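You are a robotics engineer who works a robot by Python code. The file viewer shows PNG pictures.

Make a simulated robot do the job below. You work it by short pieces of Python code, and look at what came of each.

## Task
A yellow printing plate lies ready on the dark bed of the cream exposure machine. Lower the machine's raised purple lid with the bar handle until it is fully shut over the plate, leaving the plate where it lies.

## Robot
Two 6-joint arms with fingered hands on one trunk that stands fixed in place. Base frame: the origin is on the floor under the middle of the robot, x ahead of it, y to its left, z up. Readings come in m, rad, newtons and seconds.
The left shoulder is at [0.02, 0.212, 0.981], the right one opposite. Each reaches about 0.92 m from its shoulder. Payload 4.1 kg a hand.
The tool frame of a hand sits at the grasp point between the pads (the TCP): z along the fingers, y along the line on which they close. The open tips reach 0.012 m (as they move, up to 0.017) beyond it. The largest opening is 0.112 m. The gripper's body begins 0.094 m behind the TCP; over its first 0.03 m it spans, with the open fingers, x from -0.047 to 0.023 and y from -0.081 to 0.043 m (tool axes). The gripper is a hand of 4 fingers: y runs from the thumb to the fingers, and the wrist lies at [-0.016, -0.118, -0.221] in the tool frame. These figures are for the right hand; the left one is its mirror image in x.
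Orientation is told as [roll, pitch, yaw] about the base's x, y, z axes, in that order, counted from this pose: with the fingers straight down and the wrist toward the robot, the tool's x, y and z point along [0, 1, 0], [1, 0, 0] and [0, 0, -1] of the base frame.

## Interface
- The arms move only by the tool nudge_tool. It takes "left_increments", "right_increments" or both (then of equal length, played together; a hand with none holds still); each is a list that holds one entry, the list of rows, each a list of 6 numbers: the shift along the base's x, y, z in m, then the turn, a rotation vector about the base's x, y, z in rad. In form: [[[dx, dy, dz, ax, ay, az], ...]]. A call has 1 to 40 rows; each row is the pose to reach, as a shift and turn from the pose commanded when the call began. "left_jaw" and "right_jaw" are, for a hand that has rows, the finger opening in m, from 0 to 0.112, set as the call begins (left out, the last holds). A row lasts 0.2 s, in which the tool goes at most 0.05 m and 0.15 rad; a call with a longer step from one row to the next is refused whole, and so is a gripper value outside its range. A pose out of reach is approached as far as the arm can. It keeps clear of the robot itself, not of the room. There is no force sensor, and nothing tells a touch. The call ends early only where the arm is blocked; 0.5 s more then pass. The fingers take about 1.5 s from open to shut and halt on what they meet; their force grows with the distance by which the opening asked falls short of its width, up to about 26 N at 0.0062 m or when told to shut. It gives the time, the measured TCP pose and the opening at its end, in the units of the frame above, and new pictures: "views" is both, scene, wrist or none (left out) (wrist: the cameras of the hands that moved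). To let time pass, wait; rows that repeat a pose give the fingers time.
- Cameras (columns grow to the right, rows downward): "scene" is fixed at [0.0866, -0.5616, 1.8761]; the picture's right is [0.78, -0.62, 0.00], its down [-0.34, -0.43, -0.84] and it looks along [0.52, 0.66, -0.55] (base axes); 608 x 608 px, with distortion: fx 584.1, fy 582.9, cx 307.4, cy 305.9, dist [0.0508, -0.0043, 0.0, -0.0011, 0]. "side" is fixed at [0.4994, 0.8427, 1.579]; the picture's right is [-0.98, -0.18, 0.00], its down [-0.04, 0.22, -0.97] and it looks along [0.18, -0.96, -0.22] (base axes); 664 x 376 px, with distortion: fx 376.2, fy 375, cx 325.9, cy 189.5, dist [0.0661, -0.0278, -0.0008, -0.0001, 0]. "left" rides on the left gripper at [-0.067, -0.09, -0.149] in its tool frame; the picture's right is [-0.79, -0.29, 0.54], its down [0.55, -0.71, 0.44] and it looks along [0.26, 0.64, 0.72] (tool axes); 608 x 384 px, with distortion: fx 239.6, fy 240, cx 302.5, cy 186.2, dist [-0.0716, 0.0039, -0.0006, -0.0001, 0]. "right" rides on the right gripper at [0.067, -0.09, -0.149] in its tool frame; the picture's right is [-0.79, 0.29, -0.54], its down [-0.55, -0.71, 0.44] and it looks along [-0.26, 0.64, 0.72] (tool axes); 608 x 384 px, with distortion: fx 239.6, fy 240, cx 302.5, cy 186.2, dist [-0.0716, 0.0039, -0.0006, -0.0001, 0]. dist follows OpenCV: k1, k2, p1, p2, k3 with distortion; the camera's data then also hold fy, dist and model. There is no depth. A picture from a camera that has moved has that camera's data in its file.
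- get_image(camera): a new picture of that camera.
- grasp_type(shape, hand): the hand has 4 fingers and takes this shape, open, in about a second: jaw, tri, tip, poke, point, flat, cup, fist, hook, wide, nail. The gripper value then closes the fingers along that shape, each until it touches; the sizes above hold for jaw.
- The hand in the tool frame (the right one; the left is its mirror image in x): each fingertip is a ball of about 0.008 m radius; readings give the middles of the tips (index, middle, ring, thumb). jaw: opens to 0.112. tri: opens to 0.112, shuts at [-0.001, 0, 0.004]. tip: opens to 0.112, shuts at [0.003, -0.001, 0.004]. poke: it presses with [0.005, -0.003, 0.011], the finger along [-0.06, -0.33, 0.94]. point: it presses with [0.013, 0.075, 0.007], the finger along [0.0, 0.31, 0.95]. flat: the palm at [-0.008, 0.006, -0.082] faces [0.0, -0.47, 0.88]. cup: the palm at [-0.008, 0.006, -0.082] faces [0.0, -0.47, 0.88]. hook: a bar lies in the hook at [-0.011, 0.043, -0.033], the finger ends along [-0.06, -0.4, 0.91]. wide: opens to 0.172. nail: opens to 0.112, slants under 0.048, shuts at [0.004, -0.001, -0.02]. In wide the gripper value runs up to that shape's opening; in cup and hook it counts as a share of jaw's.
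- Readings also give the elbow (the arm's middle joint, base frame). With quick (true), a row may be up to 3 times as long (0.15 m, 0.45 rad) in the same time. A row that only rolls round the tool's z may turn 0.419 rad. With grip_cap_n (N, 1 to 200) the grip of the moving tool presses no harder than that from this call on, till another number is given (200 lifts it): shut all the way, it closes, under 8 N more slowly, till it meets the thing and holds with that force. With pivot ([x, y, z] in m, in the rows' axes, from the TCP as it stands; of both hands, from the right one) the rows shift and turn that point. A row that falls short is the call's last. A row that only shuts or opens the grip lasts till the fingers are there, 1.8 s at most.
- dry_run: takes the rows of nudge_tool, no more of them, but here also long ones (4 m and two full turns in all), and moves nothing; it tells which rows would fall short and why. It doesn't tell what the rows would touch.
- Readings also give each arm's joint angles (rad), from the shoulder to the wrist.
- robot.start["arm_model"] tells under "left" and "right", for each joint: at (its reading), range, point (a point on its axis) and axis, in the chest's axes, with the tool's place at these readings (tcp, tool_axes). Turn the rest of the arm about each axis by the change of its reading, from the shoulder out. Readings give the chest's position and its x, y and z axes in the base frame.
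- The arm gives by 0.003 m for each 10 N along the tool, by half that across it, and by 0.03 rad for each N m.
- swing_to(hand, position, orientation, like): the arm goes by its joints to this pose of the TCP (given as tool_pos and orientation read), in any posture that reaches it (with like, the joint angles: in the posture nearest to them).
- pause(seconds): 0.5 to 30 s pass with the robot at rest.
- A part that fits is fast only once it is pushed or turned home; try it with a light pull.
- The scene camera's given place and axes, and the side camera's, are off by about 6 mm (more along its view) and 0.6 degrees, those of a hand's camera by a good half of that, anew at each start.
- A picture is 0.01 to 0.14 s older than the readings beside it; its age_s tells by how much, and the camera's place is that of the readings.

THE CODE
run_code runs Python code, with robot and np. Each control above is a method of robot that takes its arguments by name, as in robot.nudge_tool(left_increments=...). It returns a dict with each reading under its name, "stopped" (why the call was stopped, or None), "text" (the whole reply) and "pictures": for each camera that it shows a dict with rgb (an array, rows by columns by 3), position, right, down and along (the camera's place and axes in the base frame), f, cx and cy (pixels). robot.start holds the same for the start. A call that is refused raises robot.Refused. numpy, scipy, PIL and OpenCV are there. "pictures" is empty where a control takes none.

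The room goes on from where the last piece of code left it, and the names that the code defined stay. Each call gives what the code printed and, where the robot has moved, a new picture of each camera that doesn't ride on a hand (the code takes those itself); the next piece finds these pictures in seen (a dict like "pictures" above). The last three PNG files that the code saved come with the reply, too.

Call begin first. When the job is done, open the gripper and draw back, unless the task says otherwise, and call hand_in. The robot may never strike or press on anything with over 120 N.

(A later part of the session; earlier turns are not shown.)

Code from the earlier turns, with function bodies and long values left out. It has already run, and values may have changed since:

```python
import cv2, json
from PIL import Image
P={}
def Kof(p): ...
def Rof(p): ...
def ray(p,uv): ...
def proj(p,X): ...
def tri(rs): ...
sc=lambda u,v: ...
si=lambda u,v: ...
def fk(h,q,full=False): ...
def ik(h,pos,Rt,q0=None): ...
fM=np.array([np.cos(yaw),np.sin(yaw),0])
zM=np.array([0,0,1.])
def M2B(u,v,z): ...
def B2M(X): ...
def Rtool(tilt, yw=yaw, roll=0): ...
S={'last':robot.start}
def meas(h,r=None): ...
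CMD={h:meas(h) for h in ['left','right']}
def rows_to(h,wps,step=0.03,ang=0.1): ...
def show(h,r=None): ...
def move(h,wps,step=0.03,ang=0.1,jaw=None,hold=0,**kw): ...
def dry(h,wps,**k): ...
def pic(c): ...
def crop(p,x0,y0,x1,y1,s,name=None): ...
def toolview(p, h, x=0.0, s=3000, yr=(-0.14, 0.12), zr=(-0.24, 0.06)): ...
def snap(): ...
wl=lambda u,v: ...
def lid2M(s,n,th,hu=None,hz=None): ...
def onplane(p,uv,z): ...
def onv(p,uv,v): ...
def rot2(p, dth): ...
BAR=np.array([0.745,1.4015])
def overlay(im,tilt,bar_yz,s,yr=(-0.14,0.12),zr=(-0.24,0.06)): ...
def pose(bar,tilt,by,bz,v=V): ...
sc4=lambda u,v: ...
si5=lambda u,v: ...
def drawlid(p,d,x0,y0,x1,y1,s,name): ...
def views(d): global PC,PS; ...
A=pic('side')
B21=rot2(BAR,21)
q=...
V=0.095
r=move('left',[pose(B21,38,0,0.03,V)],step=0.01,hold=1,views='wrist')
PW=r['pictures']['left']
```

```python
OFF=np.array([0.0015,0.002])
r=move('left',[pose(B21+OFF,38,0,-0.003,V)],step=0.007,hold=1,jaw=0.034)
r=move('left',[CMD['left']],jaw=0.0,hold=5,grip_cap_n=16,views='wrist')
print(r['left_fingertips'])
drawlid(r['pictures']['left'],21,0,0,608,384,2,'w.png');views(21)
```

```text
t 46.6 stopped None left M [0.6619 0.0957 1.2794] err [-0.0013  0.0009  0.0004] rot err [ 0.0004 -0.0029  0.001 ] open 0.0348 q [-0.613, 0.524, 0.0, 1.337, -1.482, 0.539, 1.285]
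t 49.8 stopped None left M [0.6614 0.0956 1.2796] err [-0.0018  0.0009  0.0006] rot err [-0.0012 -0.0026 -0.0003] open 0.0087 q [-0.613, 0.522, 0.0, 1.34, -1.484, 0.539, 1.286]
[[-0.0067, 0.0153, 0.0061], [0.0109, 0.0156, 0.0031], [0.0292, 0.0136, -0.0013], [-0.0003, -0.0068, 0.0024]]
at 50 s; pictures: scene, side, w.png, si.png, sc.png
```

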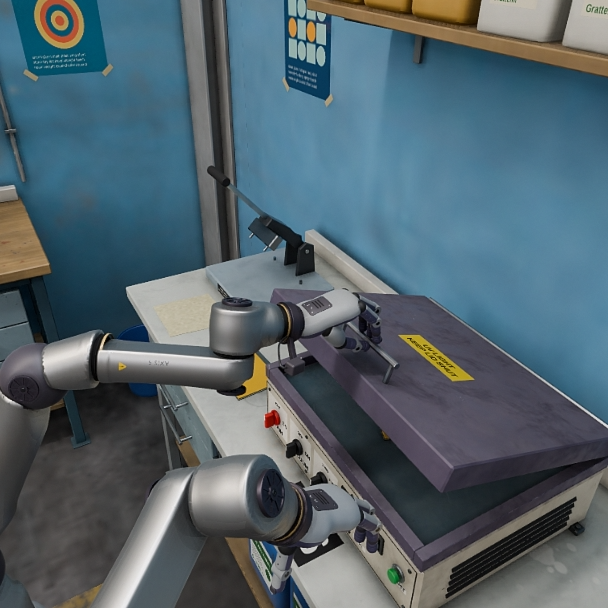

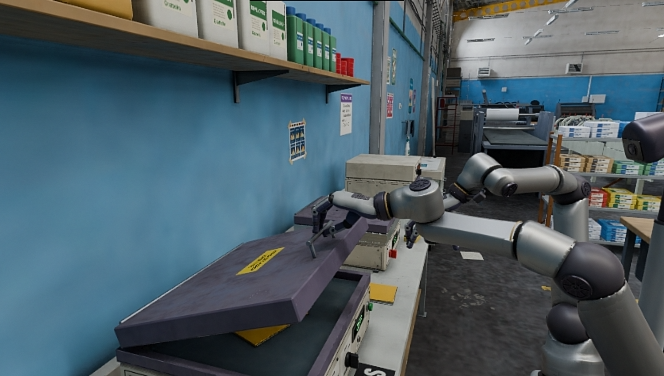

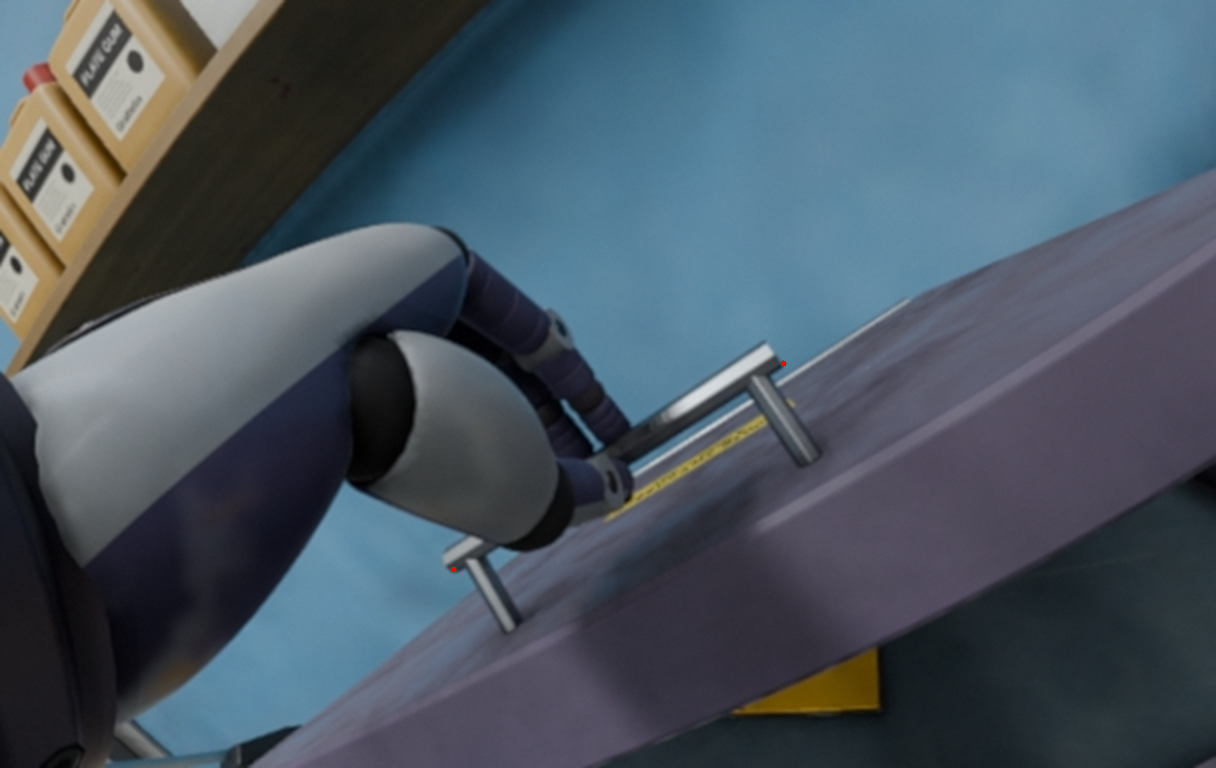

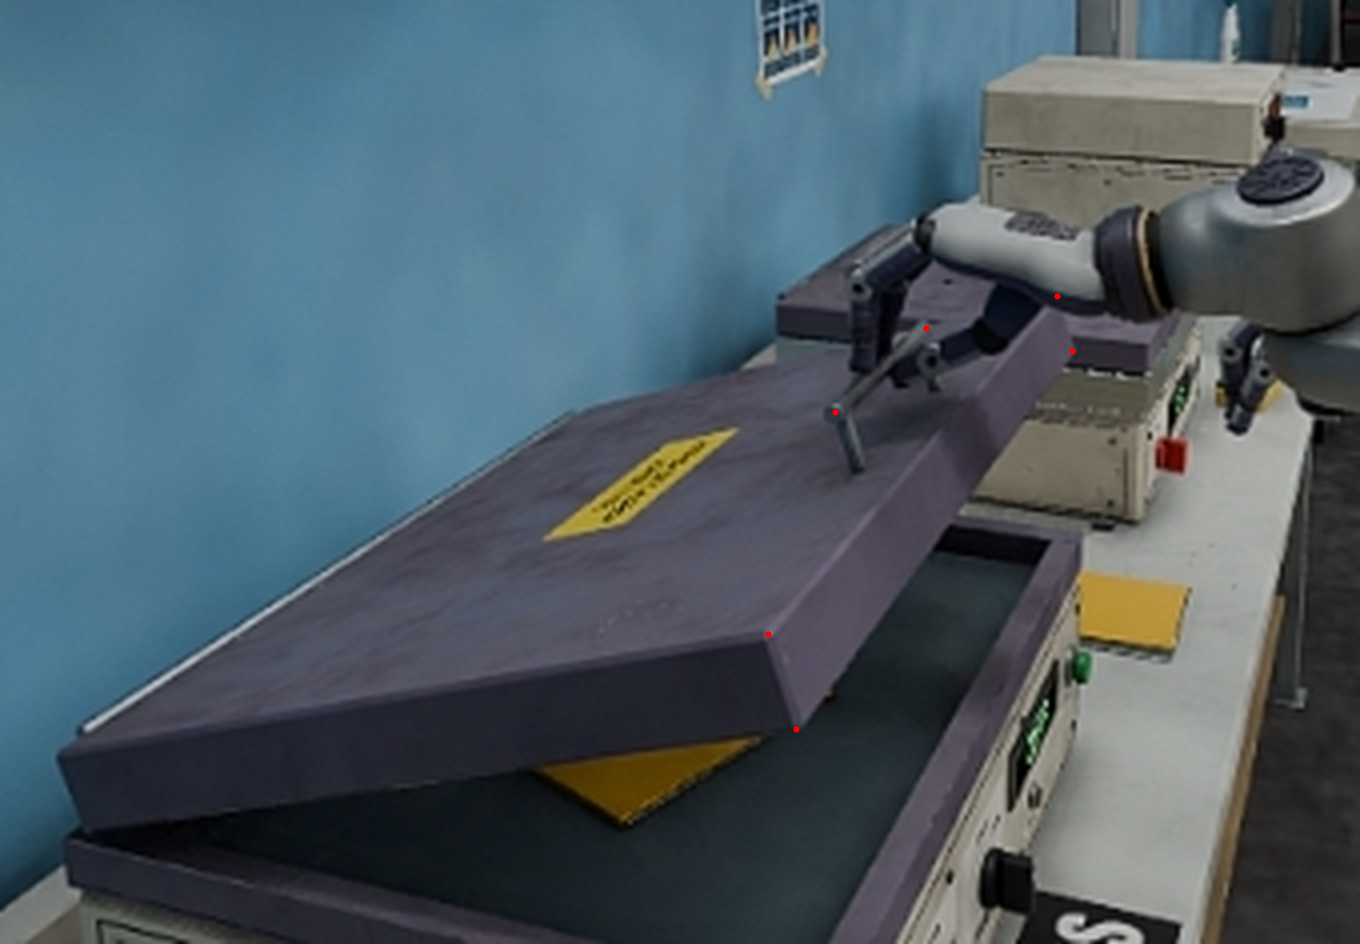

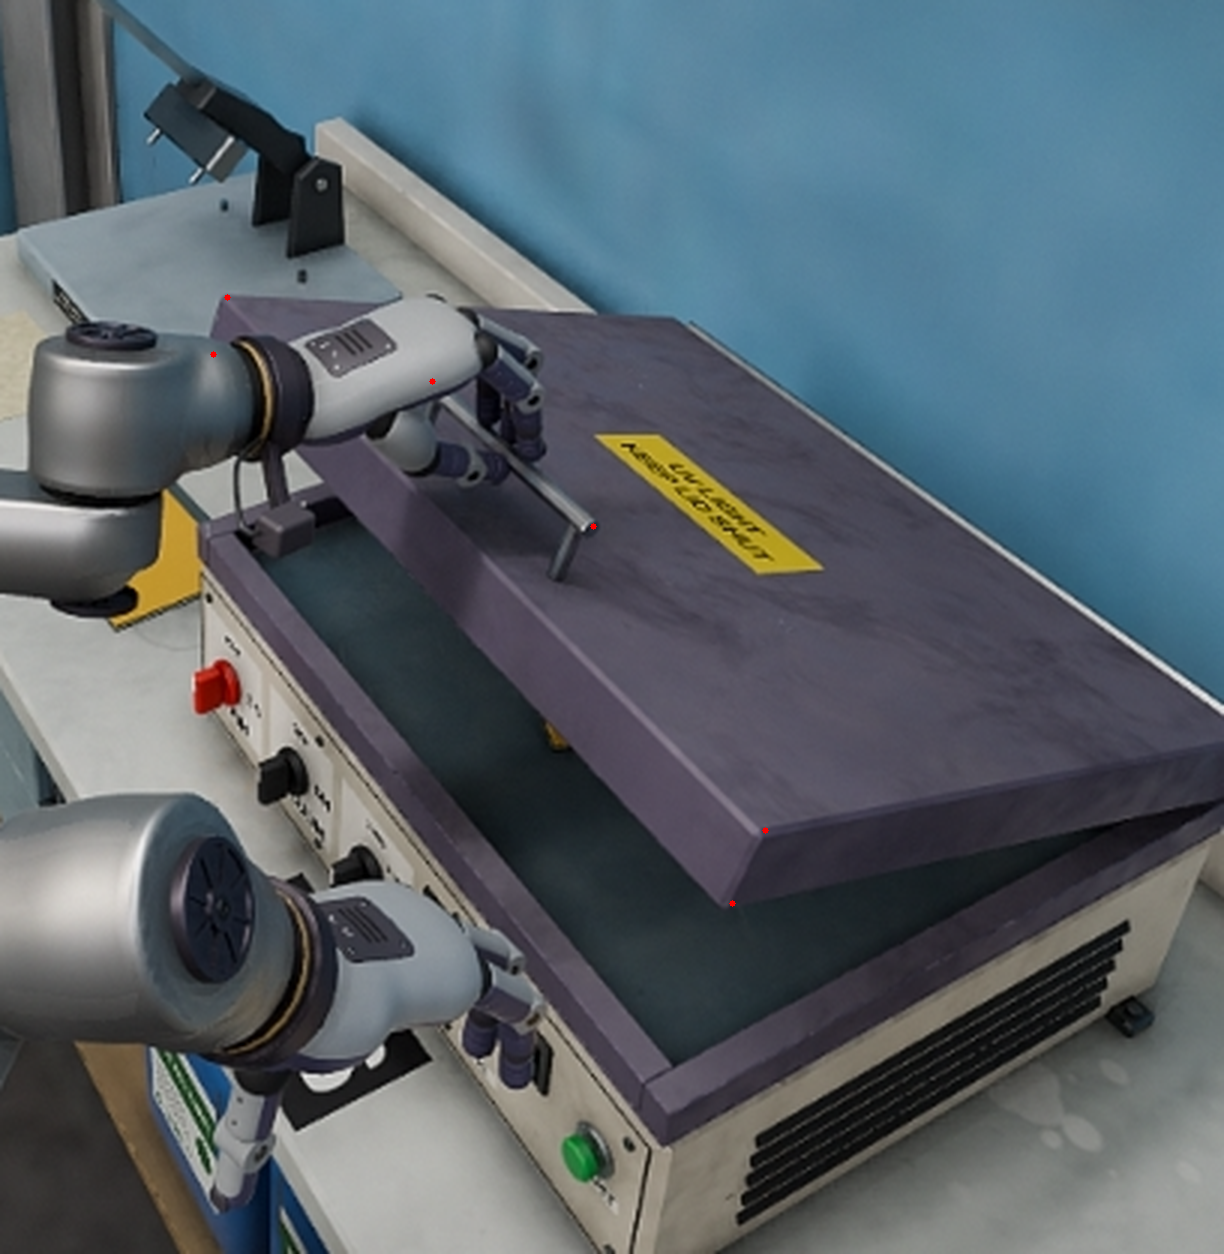

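```python
def hp(d): return pose(rot2(BAR,d)+OFF,38+(d-21)*0.42,0,-0.003,V)
r=move('left',[hp(d) for d in np.arange(21.75,37.01,0.7625)],step=0.008,hold=1,views='wrist')
print(r['left_fingertips'])
drawlid(r['pictures']['left'],37,0,0,608,384,2,'w.png');views(37)
```

```text
t 54.5 stopped None left M [0.6296 0.0953 1.1714] err [-0.0019  0.0006  0.0012] rot err [-0.003  -0.0011  0.0035] open 0.0087 q [-0.45, 0.431, 0.0, 1.857, -2.499, 0.623, 2.314]
[[-0.0068, 0.0137, 0.0033], [0.0112, 0.0148, 0.0044], [0.0306, 0.0132, -0.0004], [0.0002, -0.0073, 0.0022]]
at 55 s; pictures: scene, side, w.png, si.png, sc.png
```

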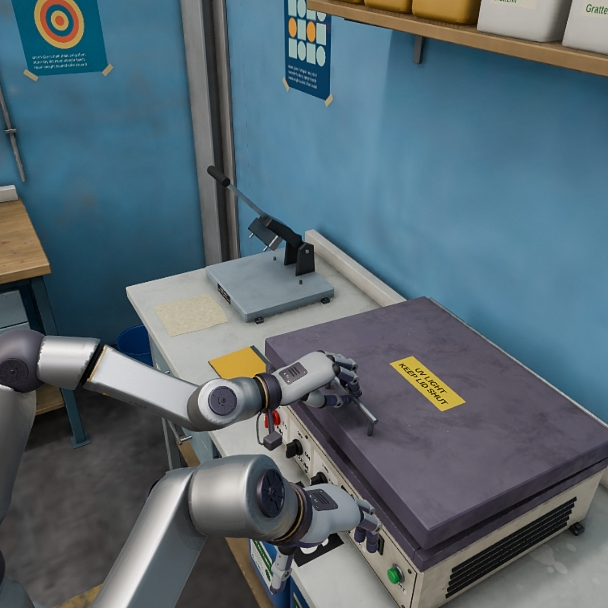

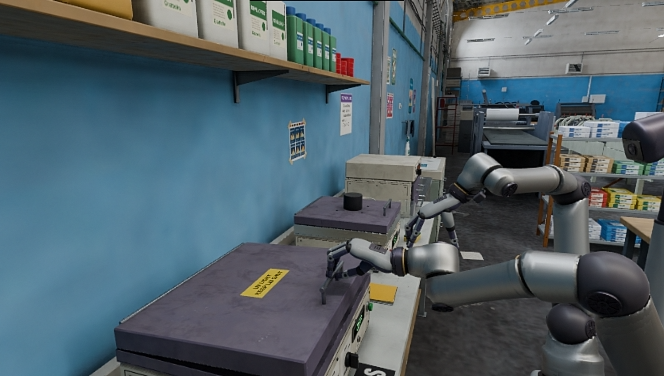

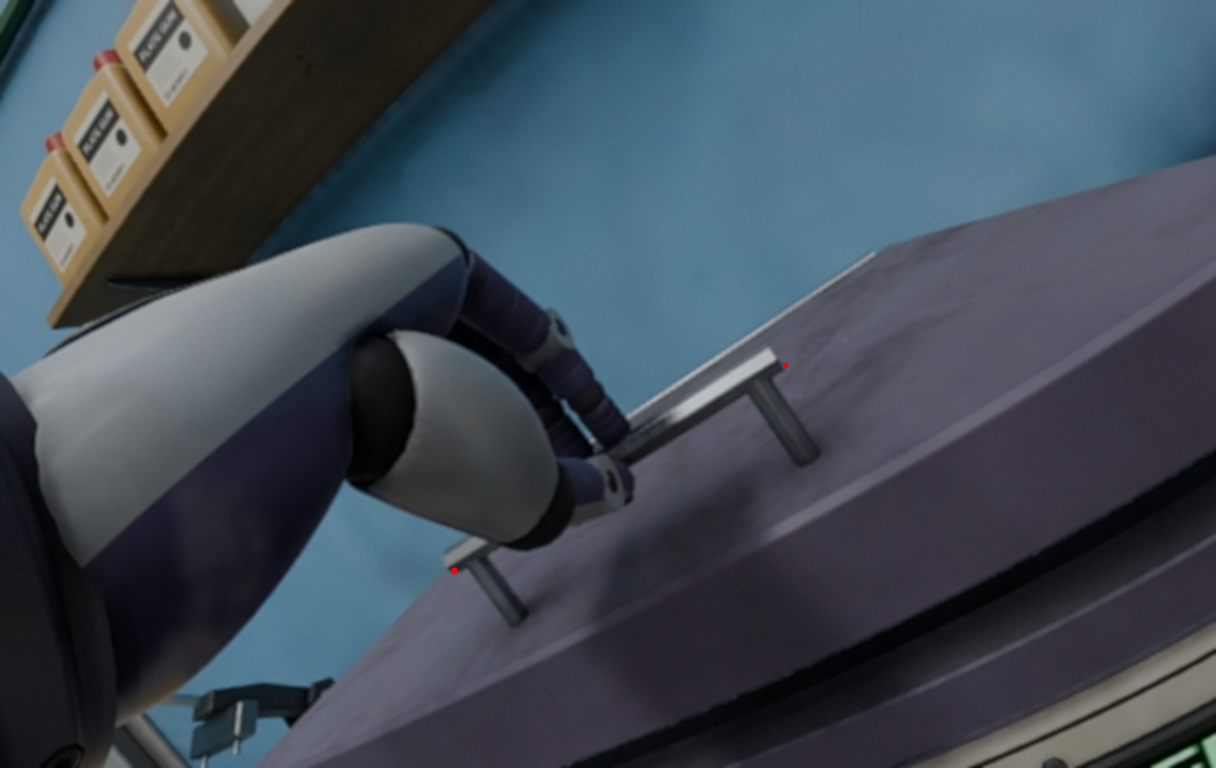

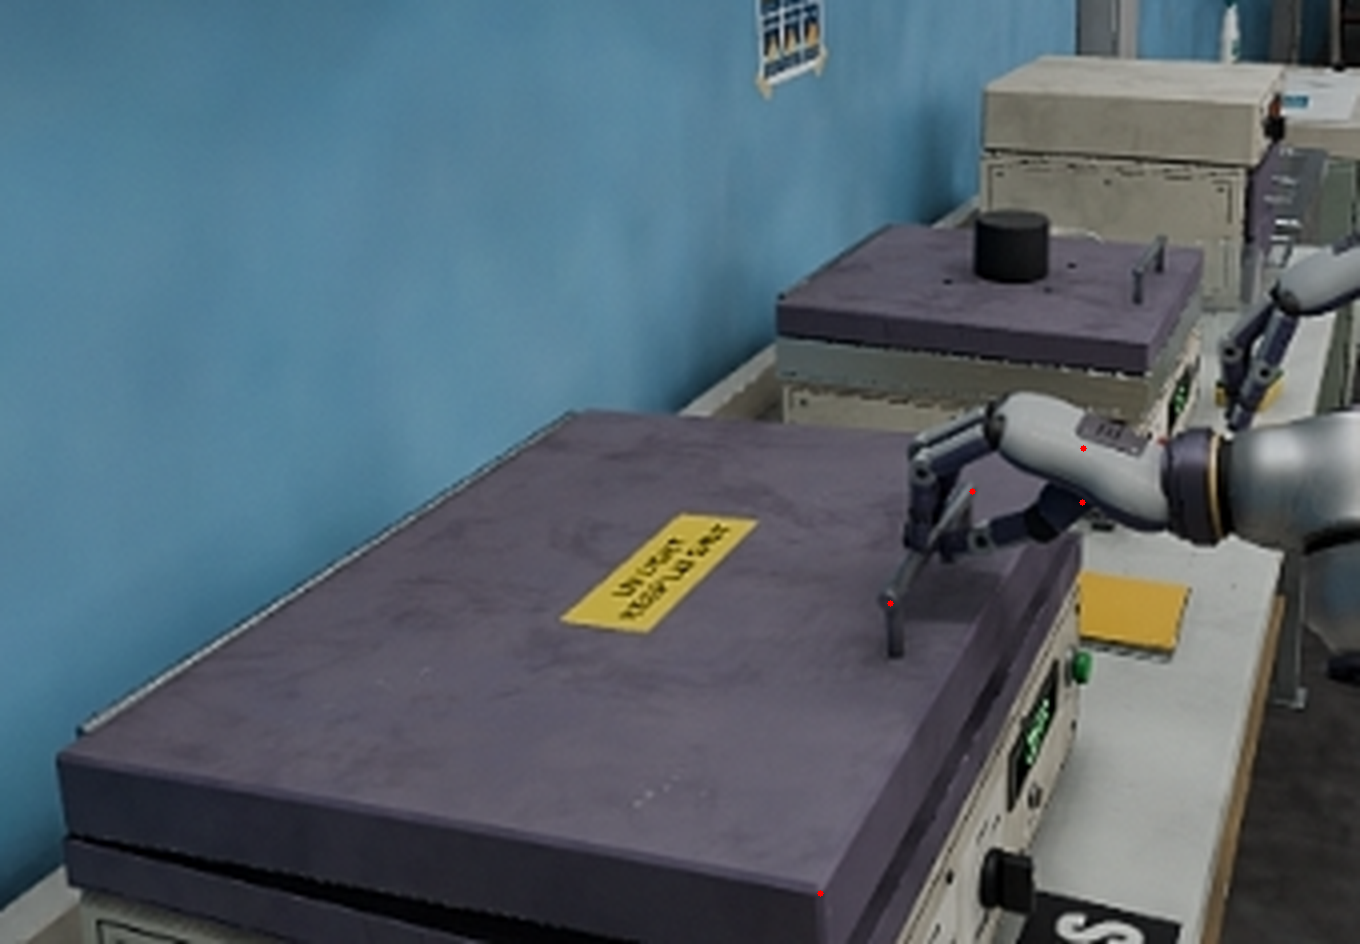

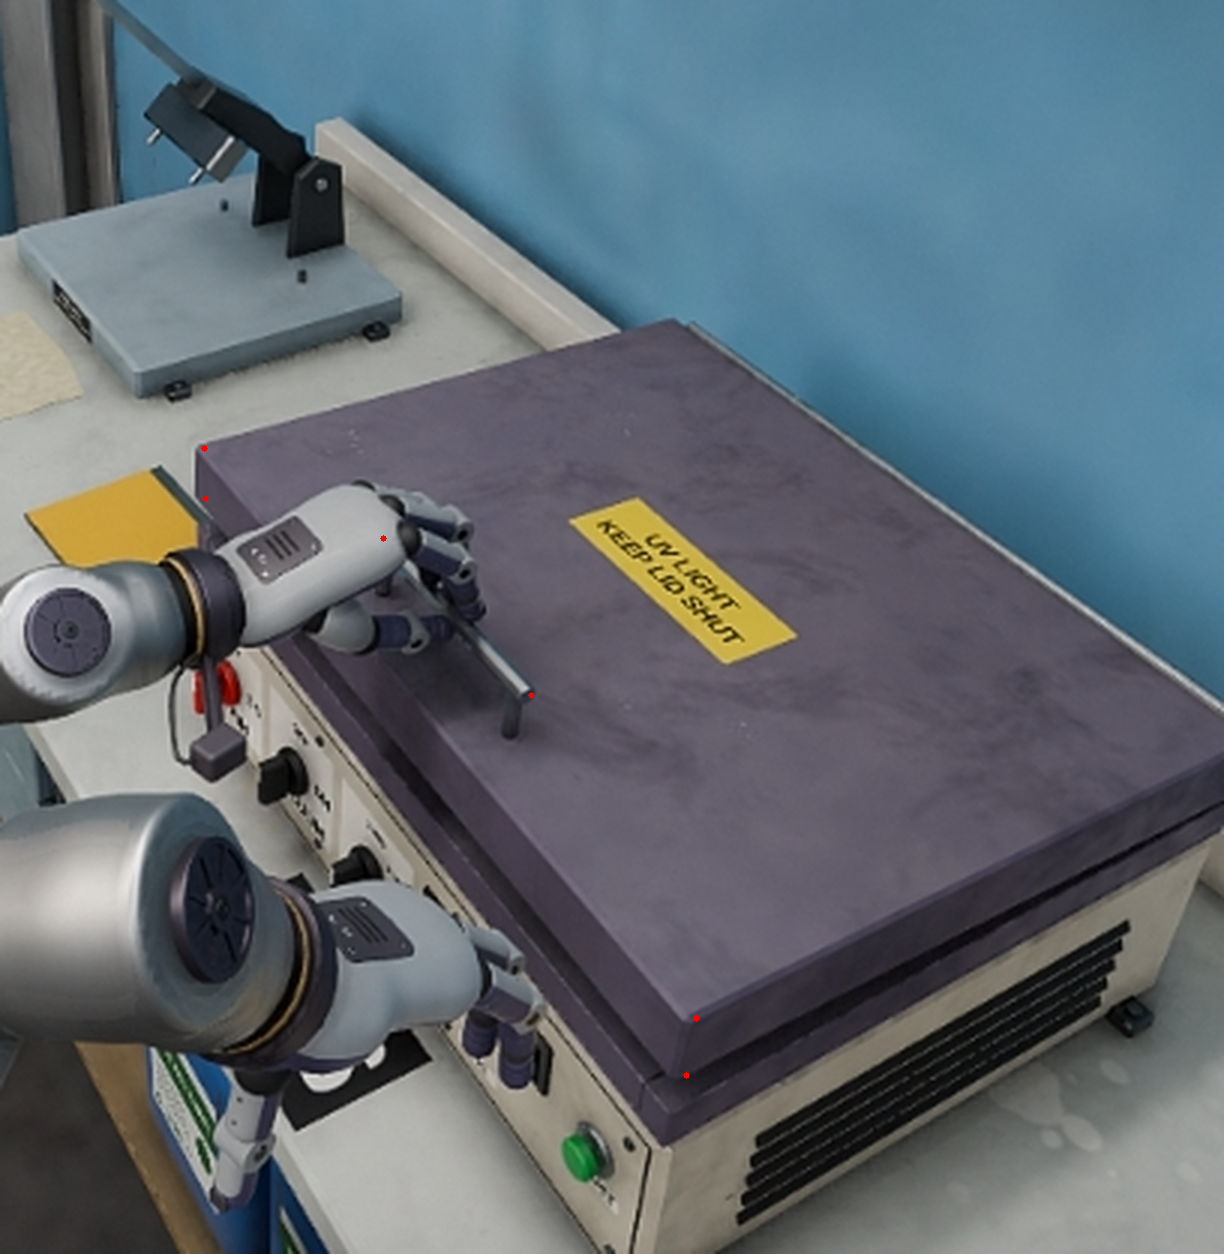

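```python
for d in (38.5,39.5,40.0,40.4,40.8):
    r=move('left',[hp(d)],step=0.003,hold=1,views='wrist'); print(d,r['left_fingertips'])
    if r['left_tool_pos'][2]-CMD['left'][0][2]>0.004: break
crop(r['pictures']['left'],0,0,608,384,2,'w.png')
PS=pic('side');PC=pic('scene')
crop(PS,100,230,400,376,5,'si.png');crop(PC,340,420,608,608,5,'sc.png')
```

```text
t 55.6 stopped None left M [0.6282 0.0954 1.1607] err [-0.0019  0.0007  0.0011] rot err [ 0.0015 -0.0088  0.0052] open 0.0087 q [-0.438, 0.438, 0.0, 1.888, -2.566, 0.661, 2.374]
38.5 [[-0.0068, 0.0137, 0.0033], [0.0112, 0.0148, 0.0044], [0.0292, 0.0121, -0.0004], [0.0002, -0.0073, 0.0022]]
t 56.6 stopped None left M [0.6286 0.0965 1.1532] err [-0.0005  0.0016  0.0007] rot err [ 0.0026 -0.0016  0.0072] open 0.0087 q [-0.431, 0.443, 0.0, 1.904, -2.588, 0.677, 2.398]
39.5 [[-0.0068, 0.0137, 0.0033], [0.0112, 0.0148, 0.0044], [0.0292, 0.0121, -0.0004], [0.0002, -0.0073, 0.0022]]
t 57.2 stopped None left M [0.627  0.0969 1.1506] err [-0.0018  0.0022  0.0016] rot err [-0.0022 -0.0052  0.0039] open 0.0087 q [-0.424, 0.447, 0.0, 1.915, -2.616, 0.693, 2.428]
40.0 [[-0.0068, 0.0137, 0.0033], [0.0112, 0.0148, 0.0044], [0.0292, 0.0121, -0.0004], [0.0002, -0.0073, 0.0022]]
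t 57.7 stopped None left M [0.6267 0.097  1.1502] err [-0.0018  0.0023  0.0041] rot err [-0.0018 -0.0074  0.0046] open 0.0088 q [-0.424, 0.447, 0.0, 1.918, -2.625, 0.7, 2.435]
40.4 [[-0.0075, 0.0151, 0.0039], [0.0112, 0.0148, 0.0044], [0.0307, 0.0132, 0.0002], [-0.0001, -0.0065, 0.0036]]
at 58 s; pictures: scene, side, w.png, si.png, sc.png
```

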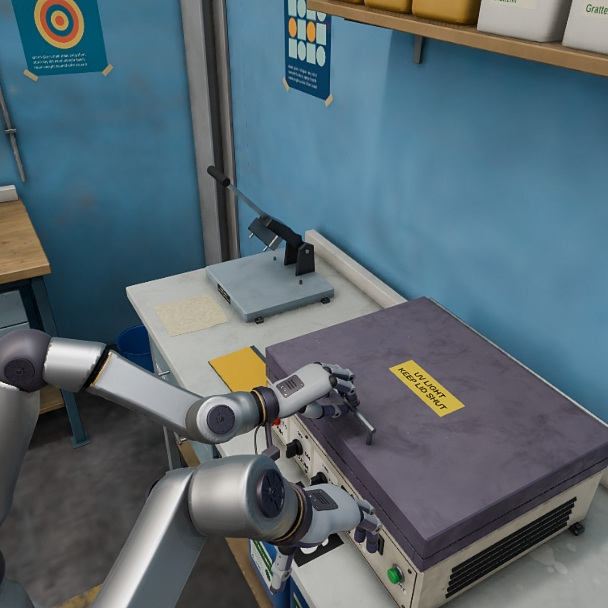

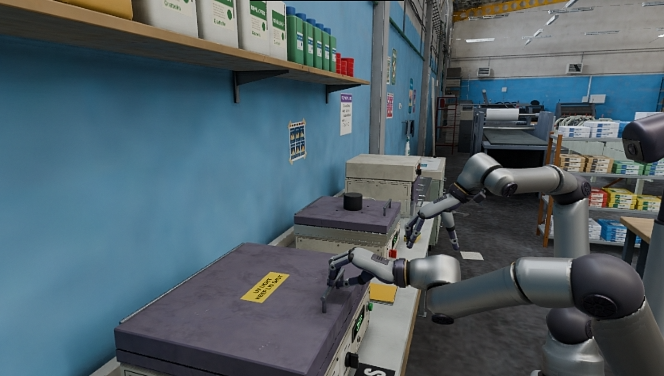

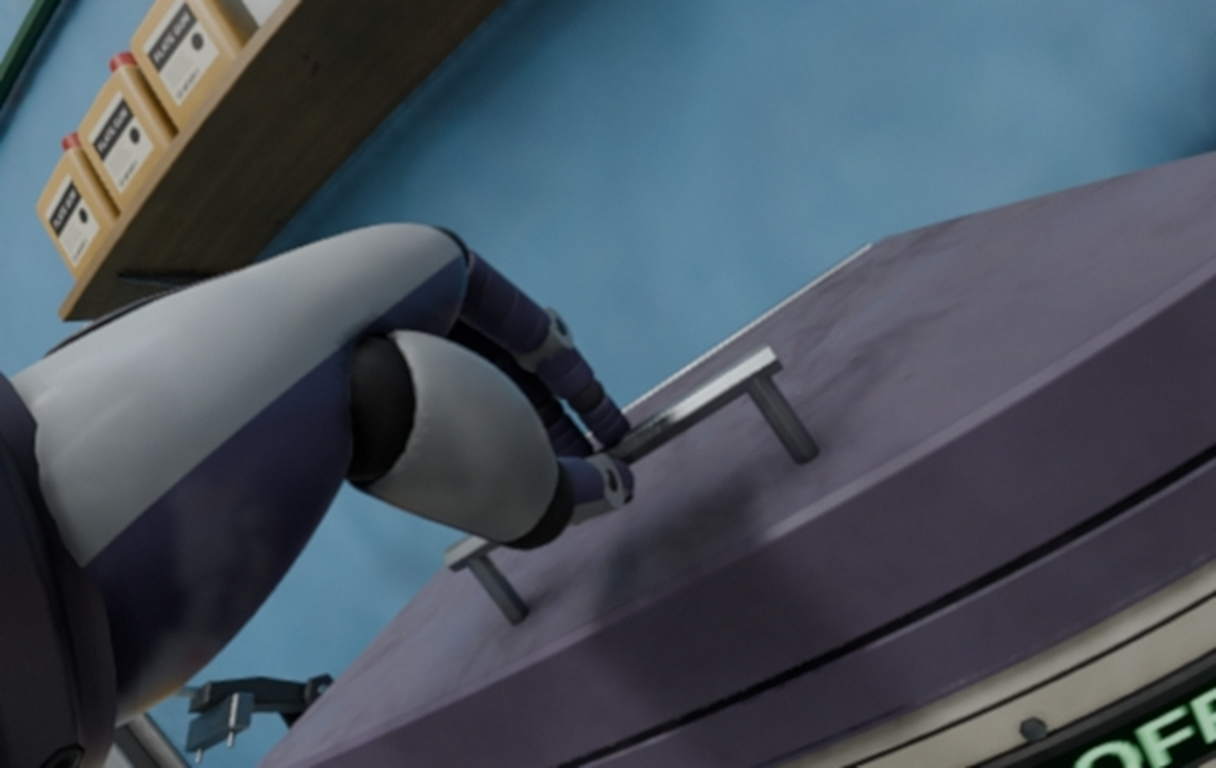

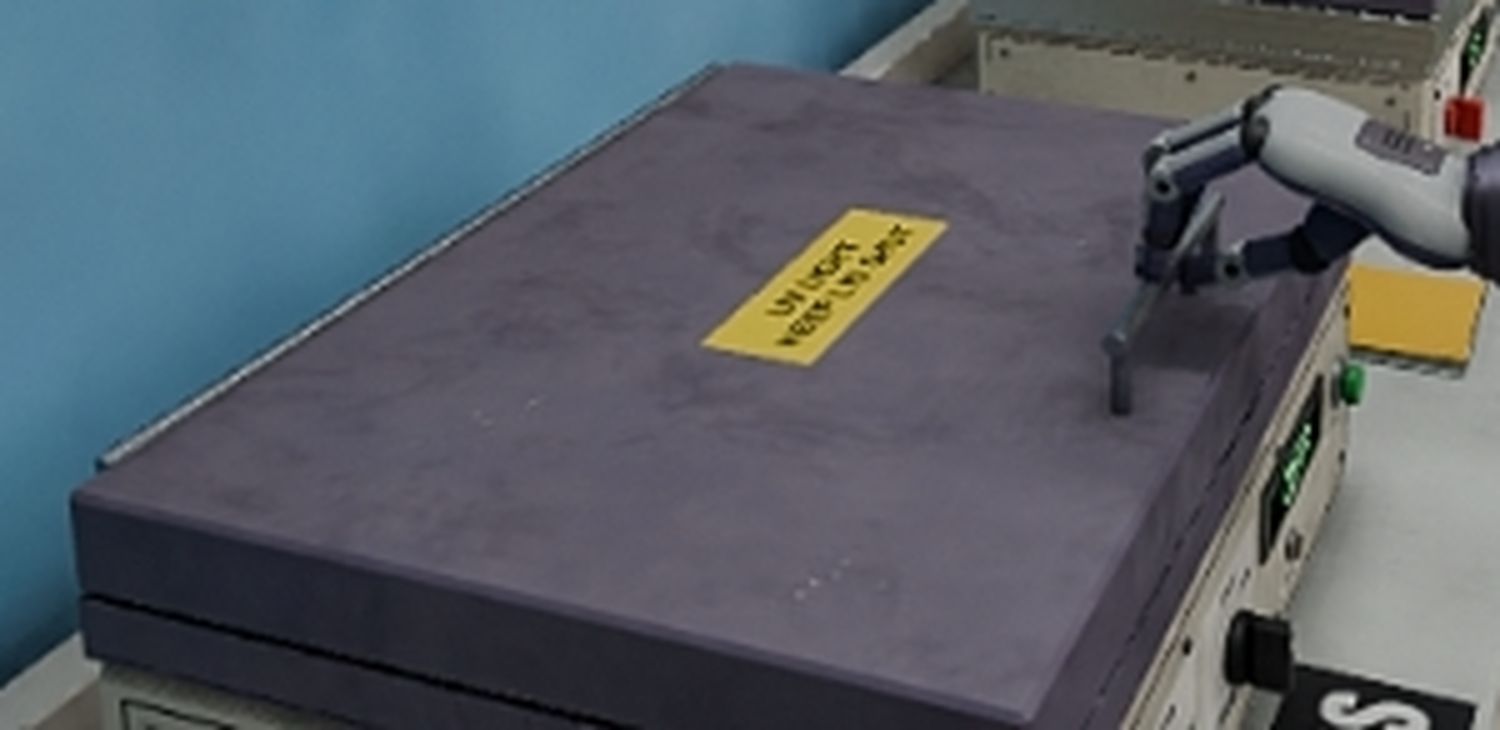

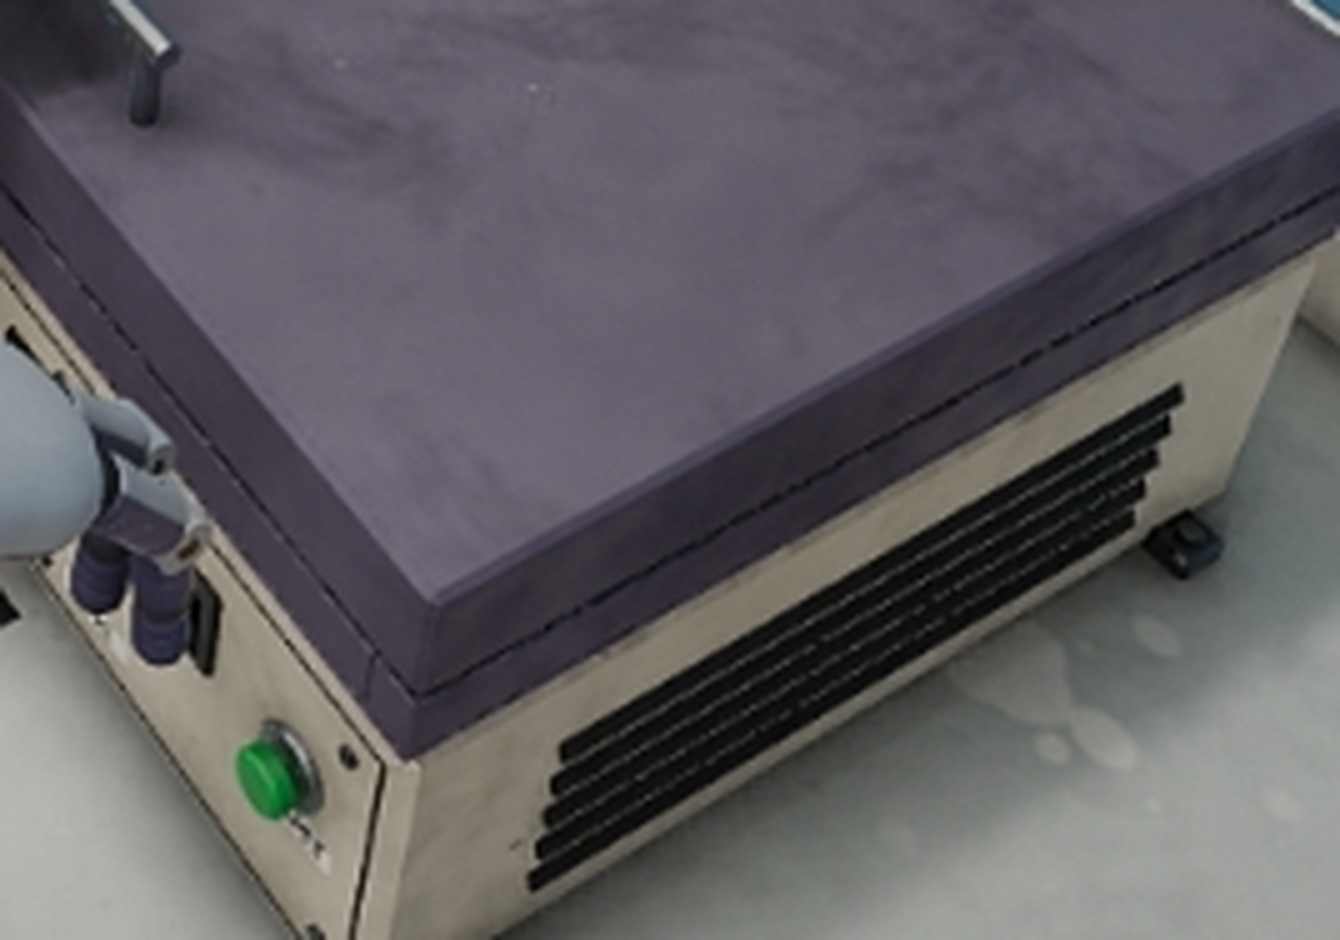

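```python
r=move('left',[hp(40.8)],step=0.003,hold=2)
PA=pic('scene')
r=move('left',[hp(40.25)],step=0.003,hold=1)
r=move('left',[CMD['left']],jaw=0.034,hold=5)
p,R=CMD['left']
r=move('left',[(p-0.04*R[:,2],R)],step=0.008)
r=move('left',[(p-0.10*R[:,2]-0.03*fM,R)],step=0.02,hold=1,views='wrist')
crop(r['pictures']['left'],0,0,608,384,2,'w.png')
PC=pic('scene')
Image.fromarray(np.vstack([np.array(crop(x,380,440,608,590,5)) for x in (PA,PC)])).save('sc.png')
g=lambda p:cv2.cvtColor(np.ascontiguousarray(p['rgb']),cv2.COLOR_RGB2GRAY).astype(np.float32)[350:425,385:470]
print('label shift px',cv2.phaseCorrelate(g(PA),g(PC)))
```

```text
t 58.4 stopped None left M [0.6273 0.0961 1.1493] err [-0.0011  0.0013  0.006 ] rot err [ 0.0009 -0.0079  0.0065] open 0.0085 q [-0.422, 0.449, 0.0, 1.922, -2.634, 0.707, 2.44]
t 59.4 stopped None left M [0.6276 0.096  1.1497] err [-0.0011  0.0012  0.0025] rot err [-0.0015 -0.0055  0.0056] open 0.0086 q [-0.424, 0.447, 0.0, 1.918, -2.621, 0.696, 2.431]
t 61.8 stopped None left M [0.6279 0.0977 1.147 ] err [-0.0006  0.0028 -0.0002] rot err [-0.0022 -0.0004  0.0042] open 0.0354 q [-0.421, 0.449, 0.0, 1.918, -2.623, 0.695, 2.433]
t 63.2 stopped None left M [0.5983 0.0958 1.1745] err [-0.0016  0.001  -0.0004] rot err [-0.0035 -0.0002  0.0027] open 0.0354 q [-0.469, 0.36, 0.0, 1.976, -2.532, 0.686, 2.361]
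t 64.6 stopped None left M [0.5255 0.0968 1.2147] err [-0.0011  0.002  -0.0019] rot err [-0.0035 -0.0002  0.0027] open 0.0354 q [-0.592, 0.168, 0.0, 2.128, -2.339, 0.714, 2.215]
label shift px ((-0.016256627044228367, 0.48598634561330556), 0.9833744069028784)
at 65 s; pictures: scene, side, w.png, sc.png
```

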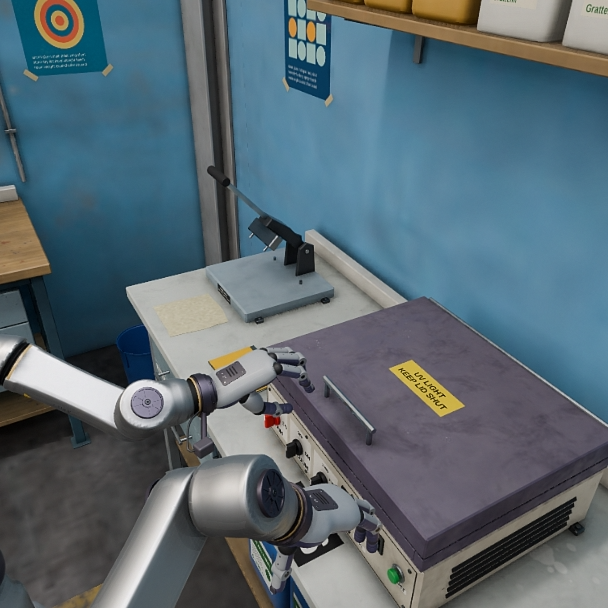

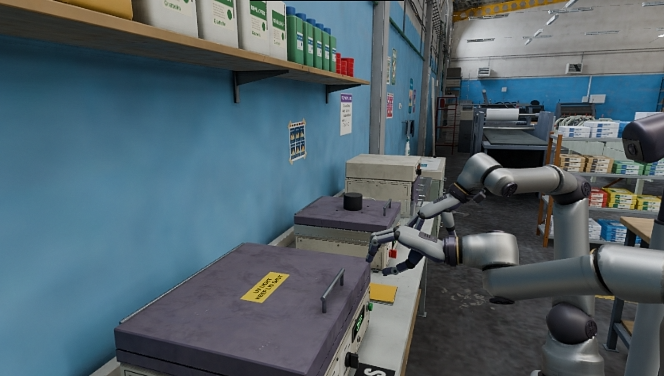

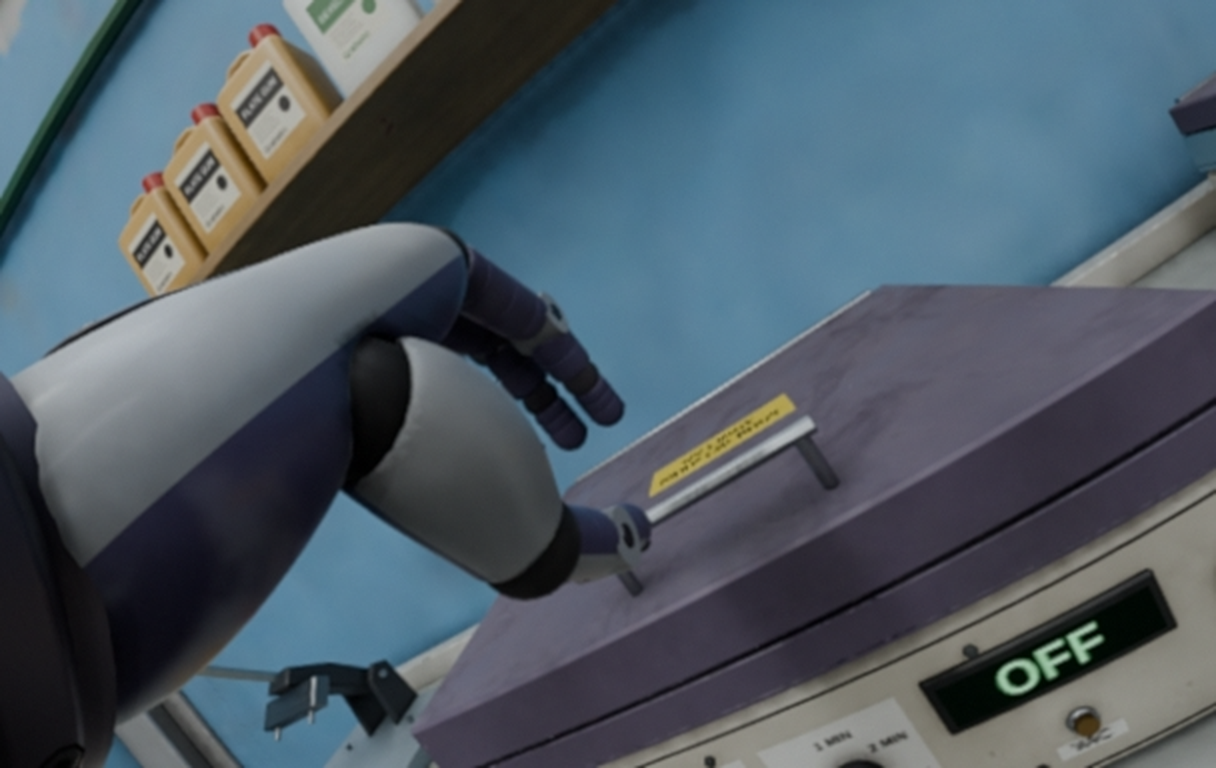

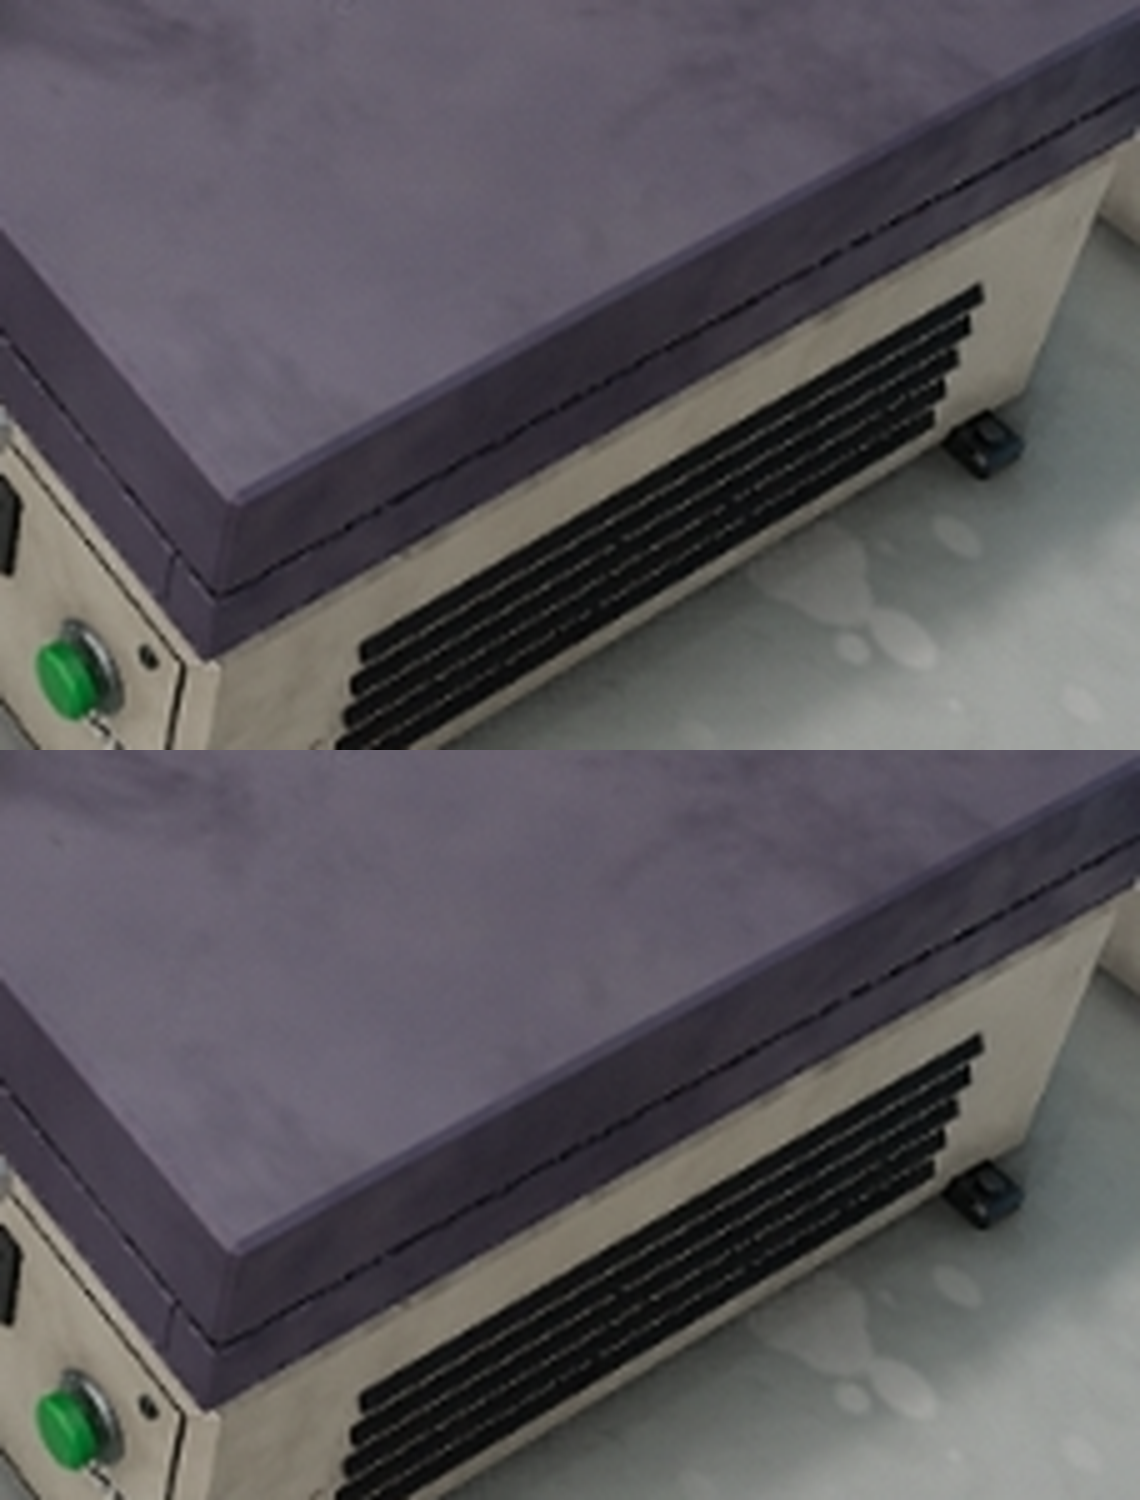

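```python
p0,Rs=meas('left',robot.start)
p,R=CMD['left']
r=move('left',[(p-0.06*fM+0.03*zM,R),(p0,Rs)],step=0.02,ang=0.07,hold=1)
r=move('left',[CMD['left']],jaw=0.112,hold=5)
S['last']=robot.pause(seconds=2)
L=pic('left');PC=pic('scene')
Image.fromarray(np.vstack([np.array(crop(x,240,0,608,230,3)) for x in (P['left'],L)])).save('w.png')
g=lambda p:cv2.cvtColor(np.ascontiguousarray(p['rgb']),cv2.COLOR_RGB2GRAY).astype(np.float32)[350:430,386:466]
print('label shift px',cv2.phaseCorrelate(g(PA),g(PC)))
```

```text
t 68.4 stopped None left M [0.3583 0.2675 1.183 ] err [-0.0016  0.0011  0.0004] rot err [-0.    -0.    -0.001] open 0.0354 q [-0.637, -0.117, 0.0, 1.852, -0.695, 1.115, 0.738]
t 71.0 stopped None left M [0.3585 0.2677 1.1831] err [-0.0014  0.0013  0.0005] rot err [ 0.002 -0.    -0.001] open 0.1096 q [-0.637, -0.117, 0.0, 1.852, -0.696, 1.115, 0.738]
label shift px ((-0.02375819258543288, 0.008403729863530884), 0.981037557348609)
at 73 s; pictures: scene, side, w.png
```

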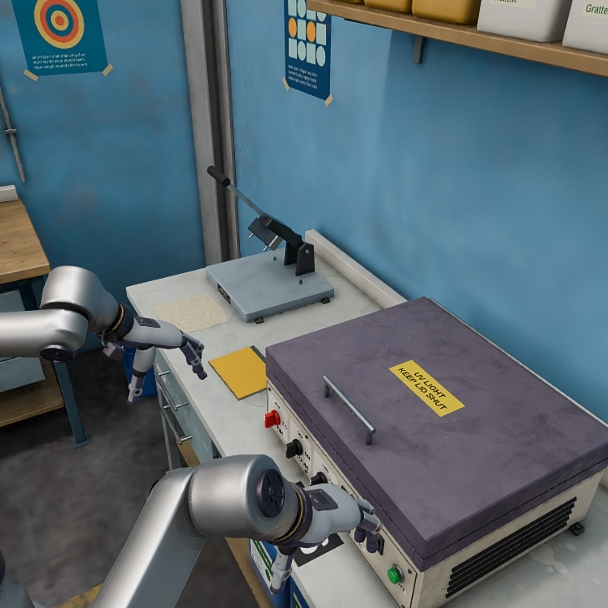

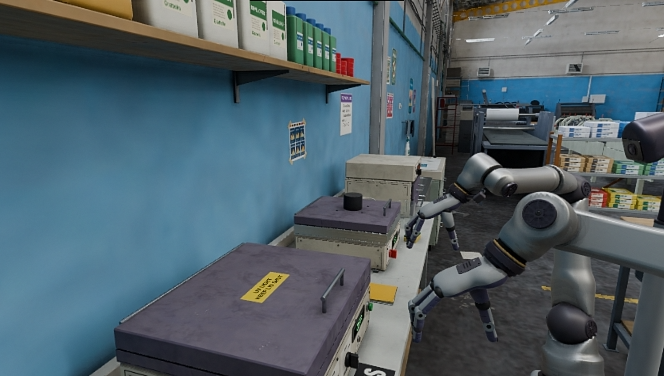

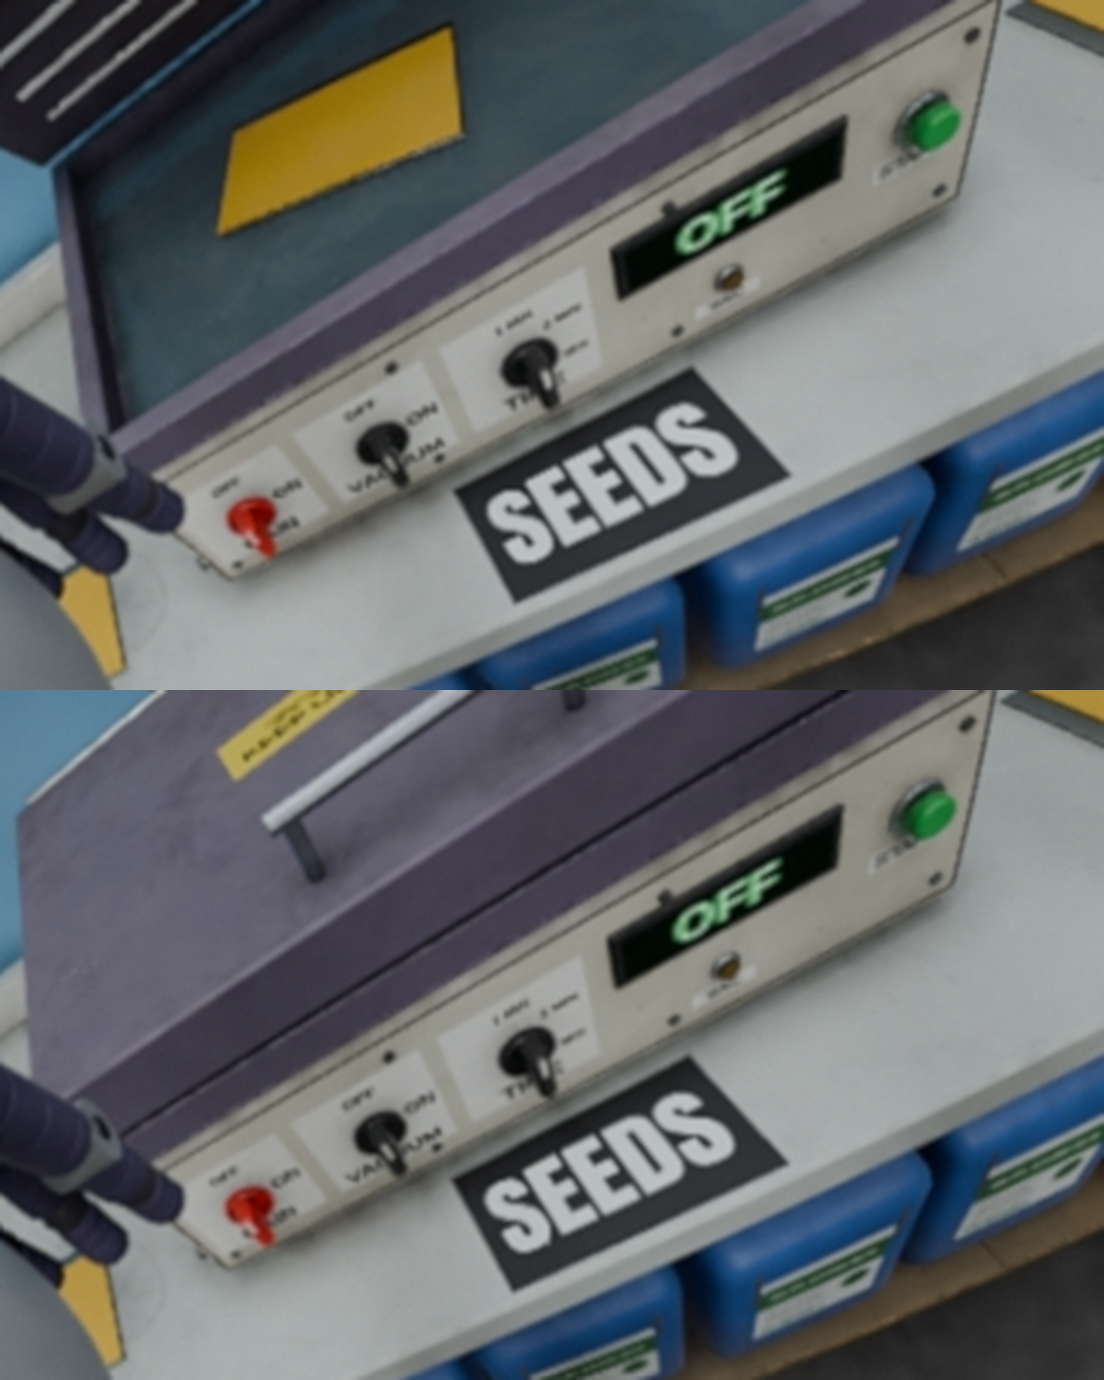

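Request:
hand_in()

```text
Handed in.
```

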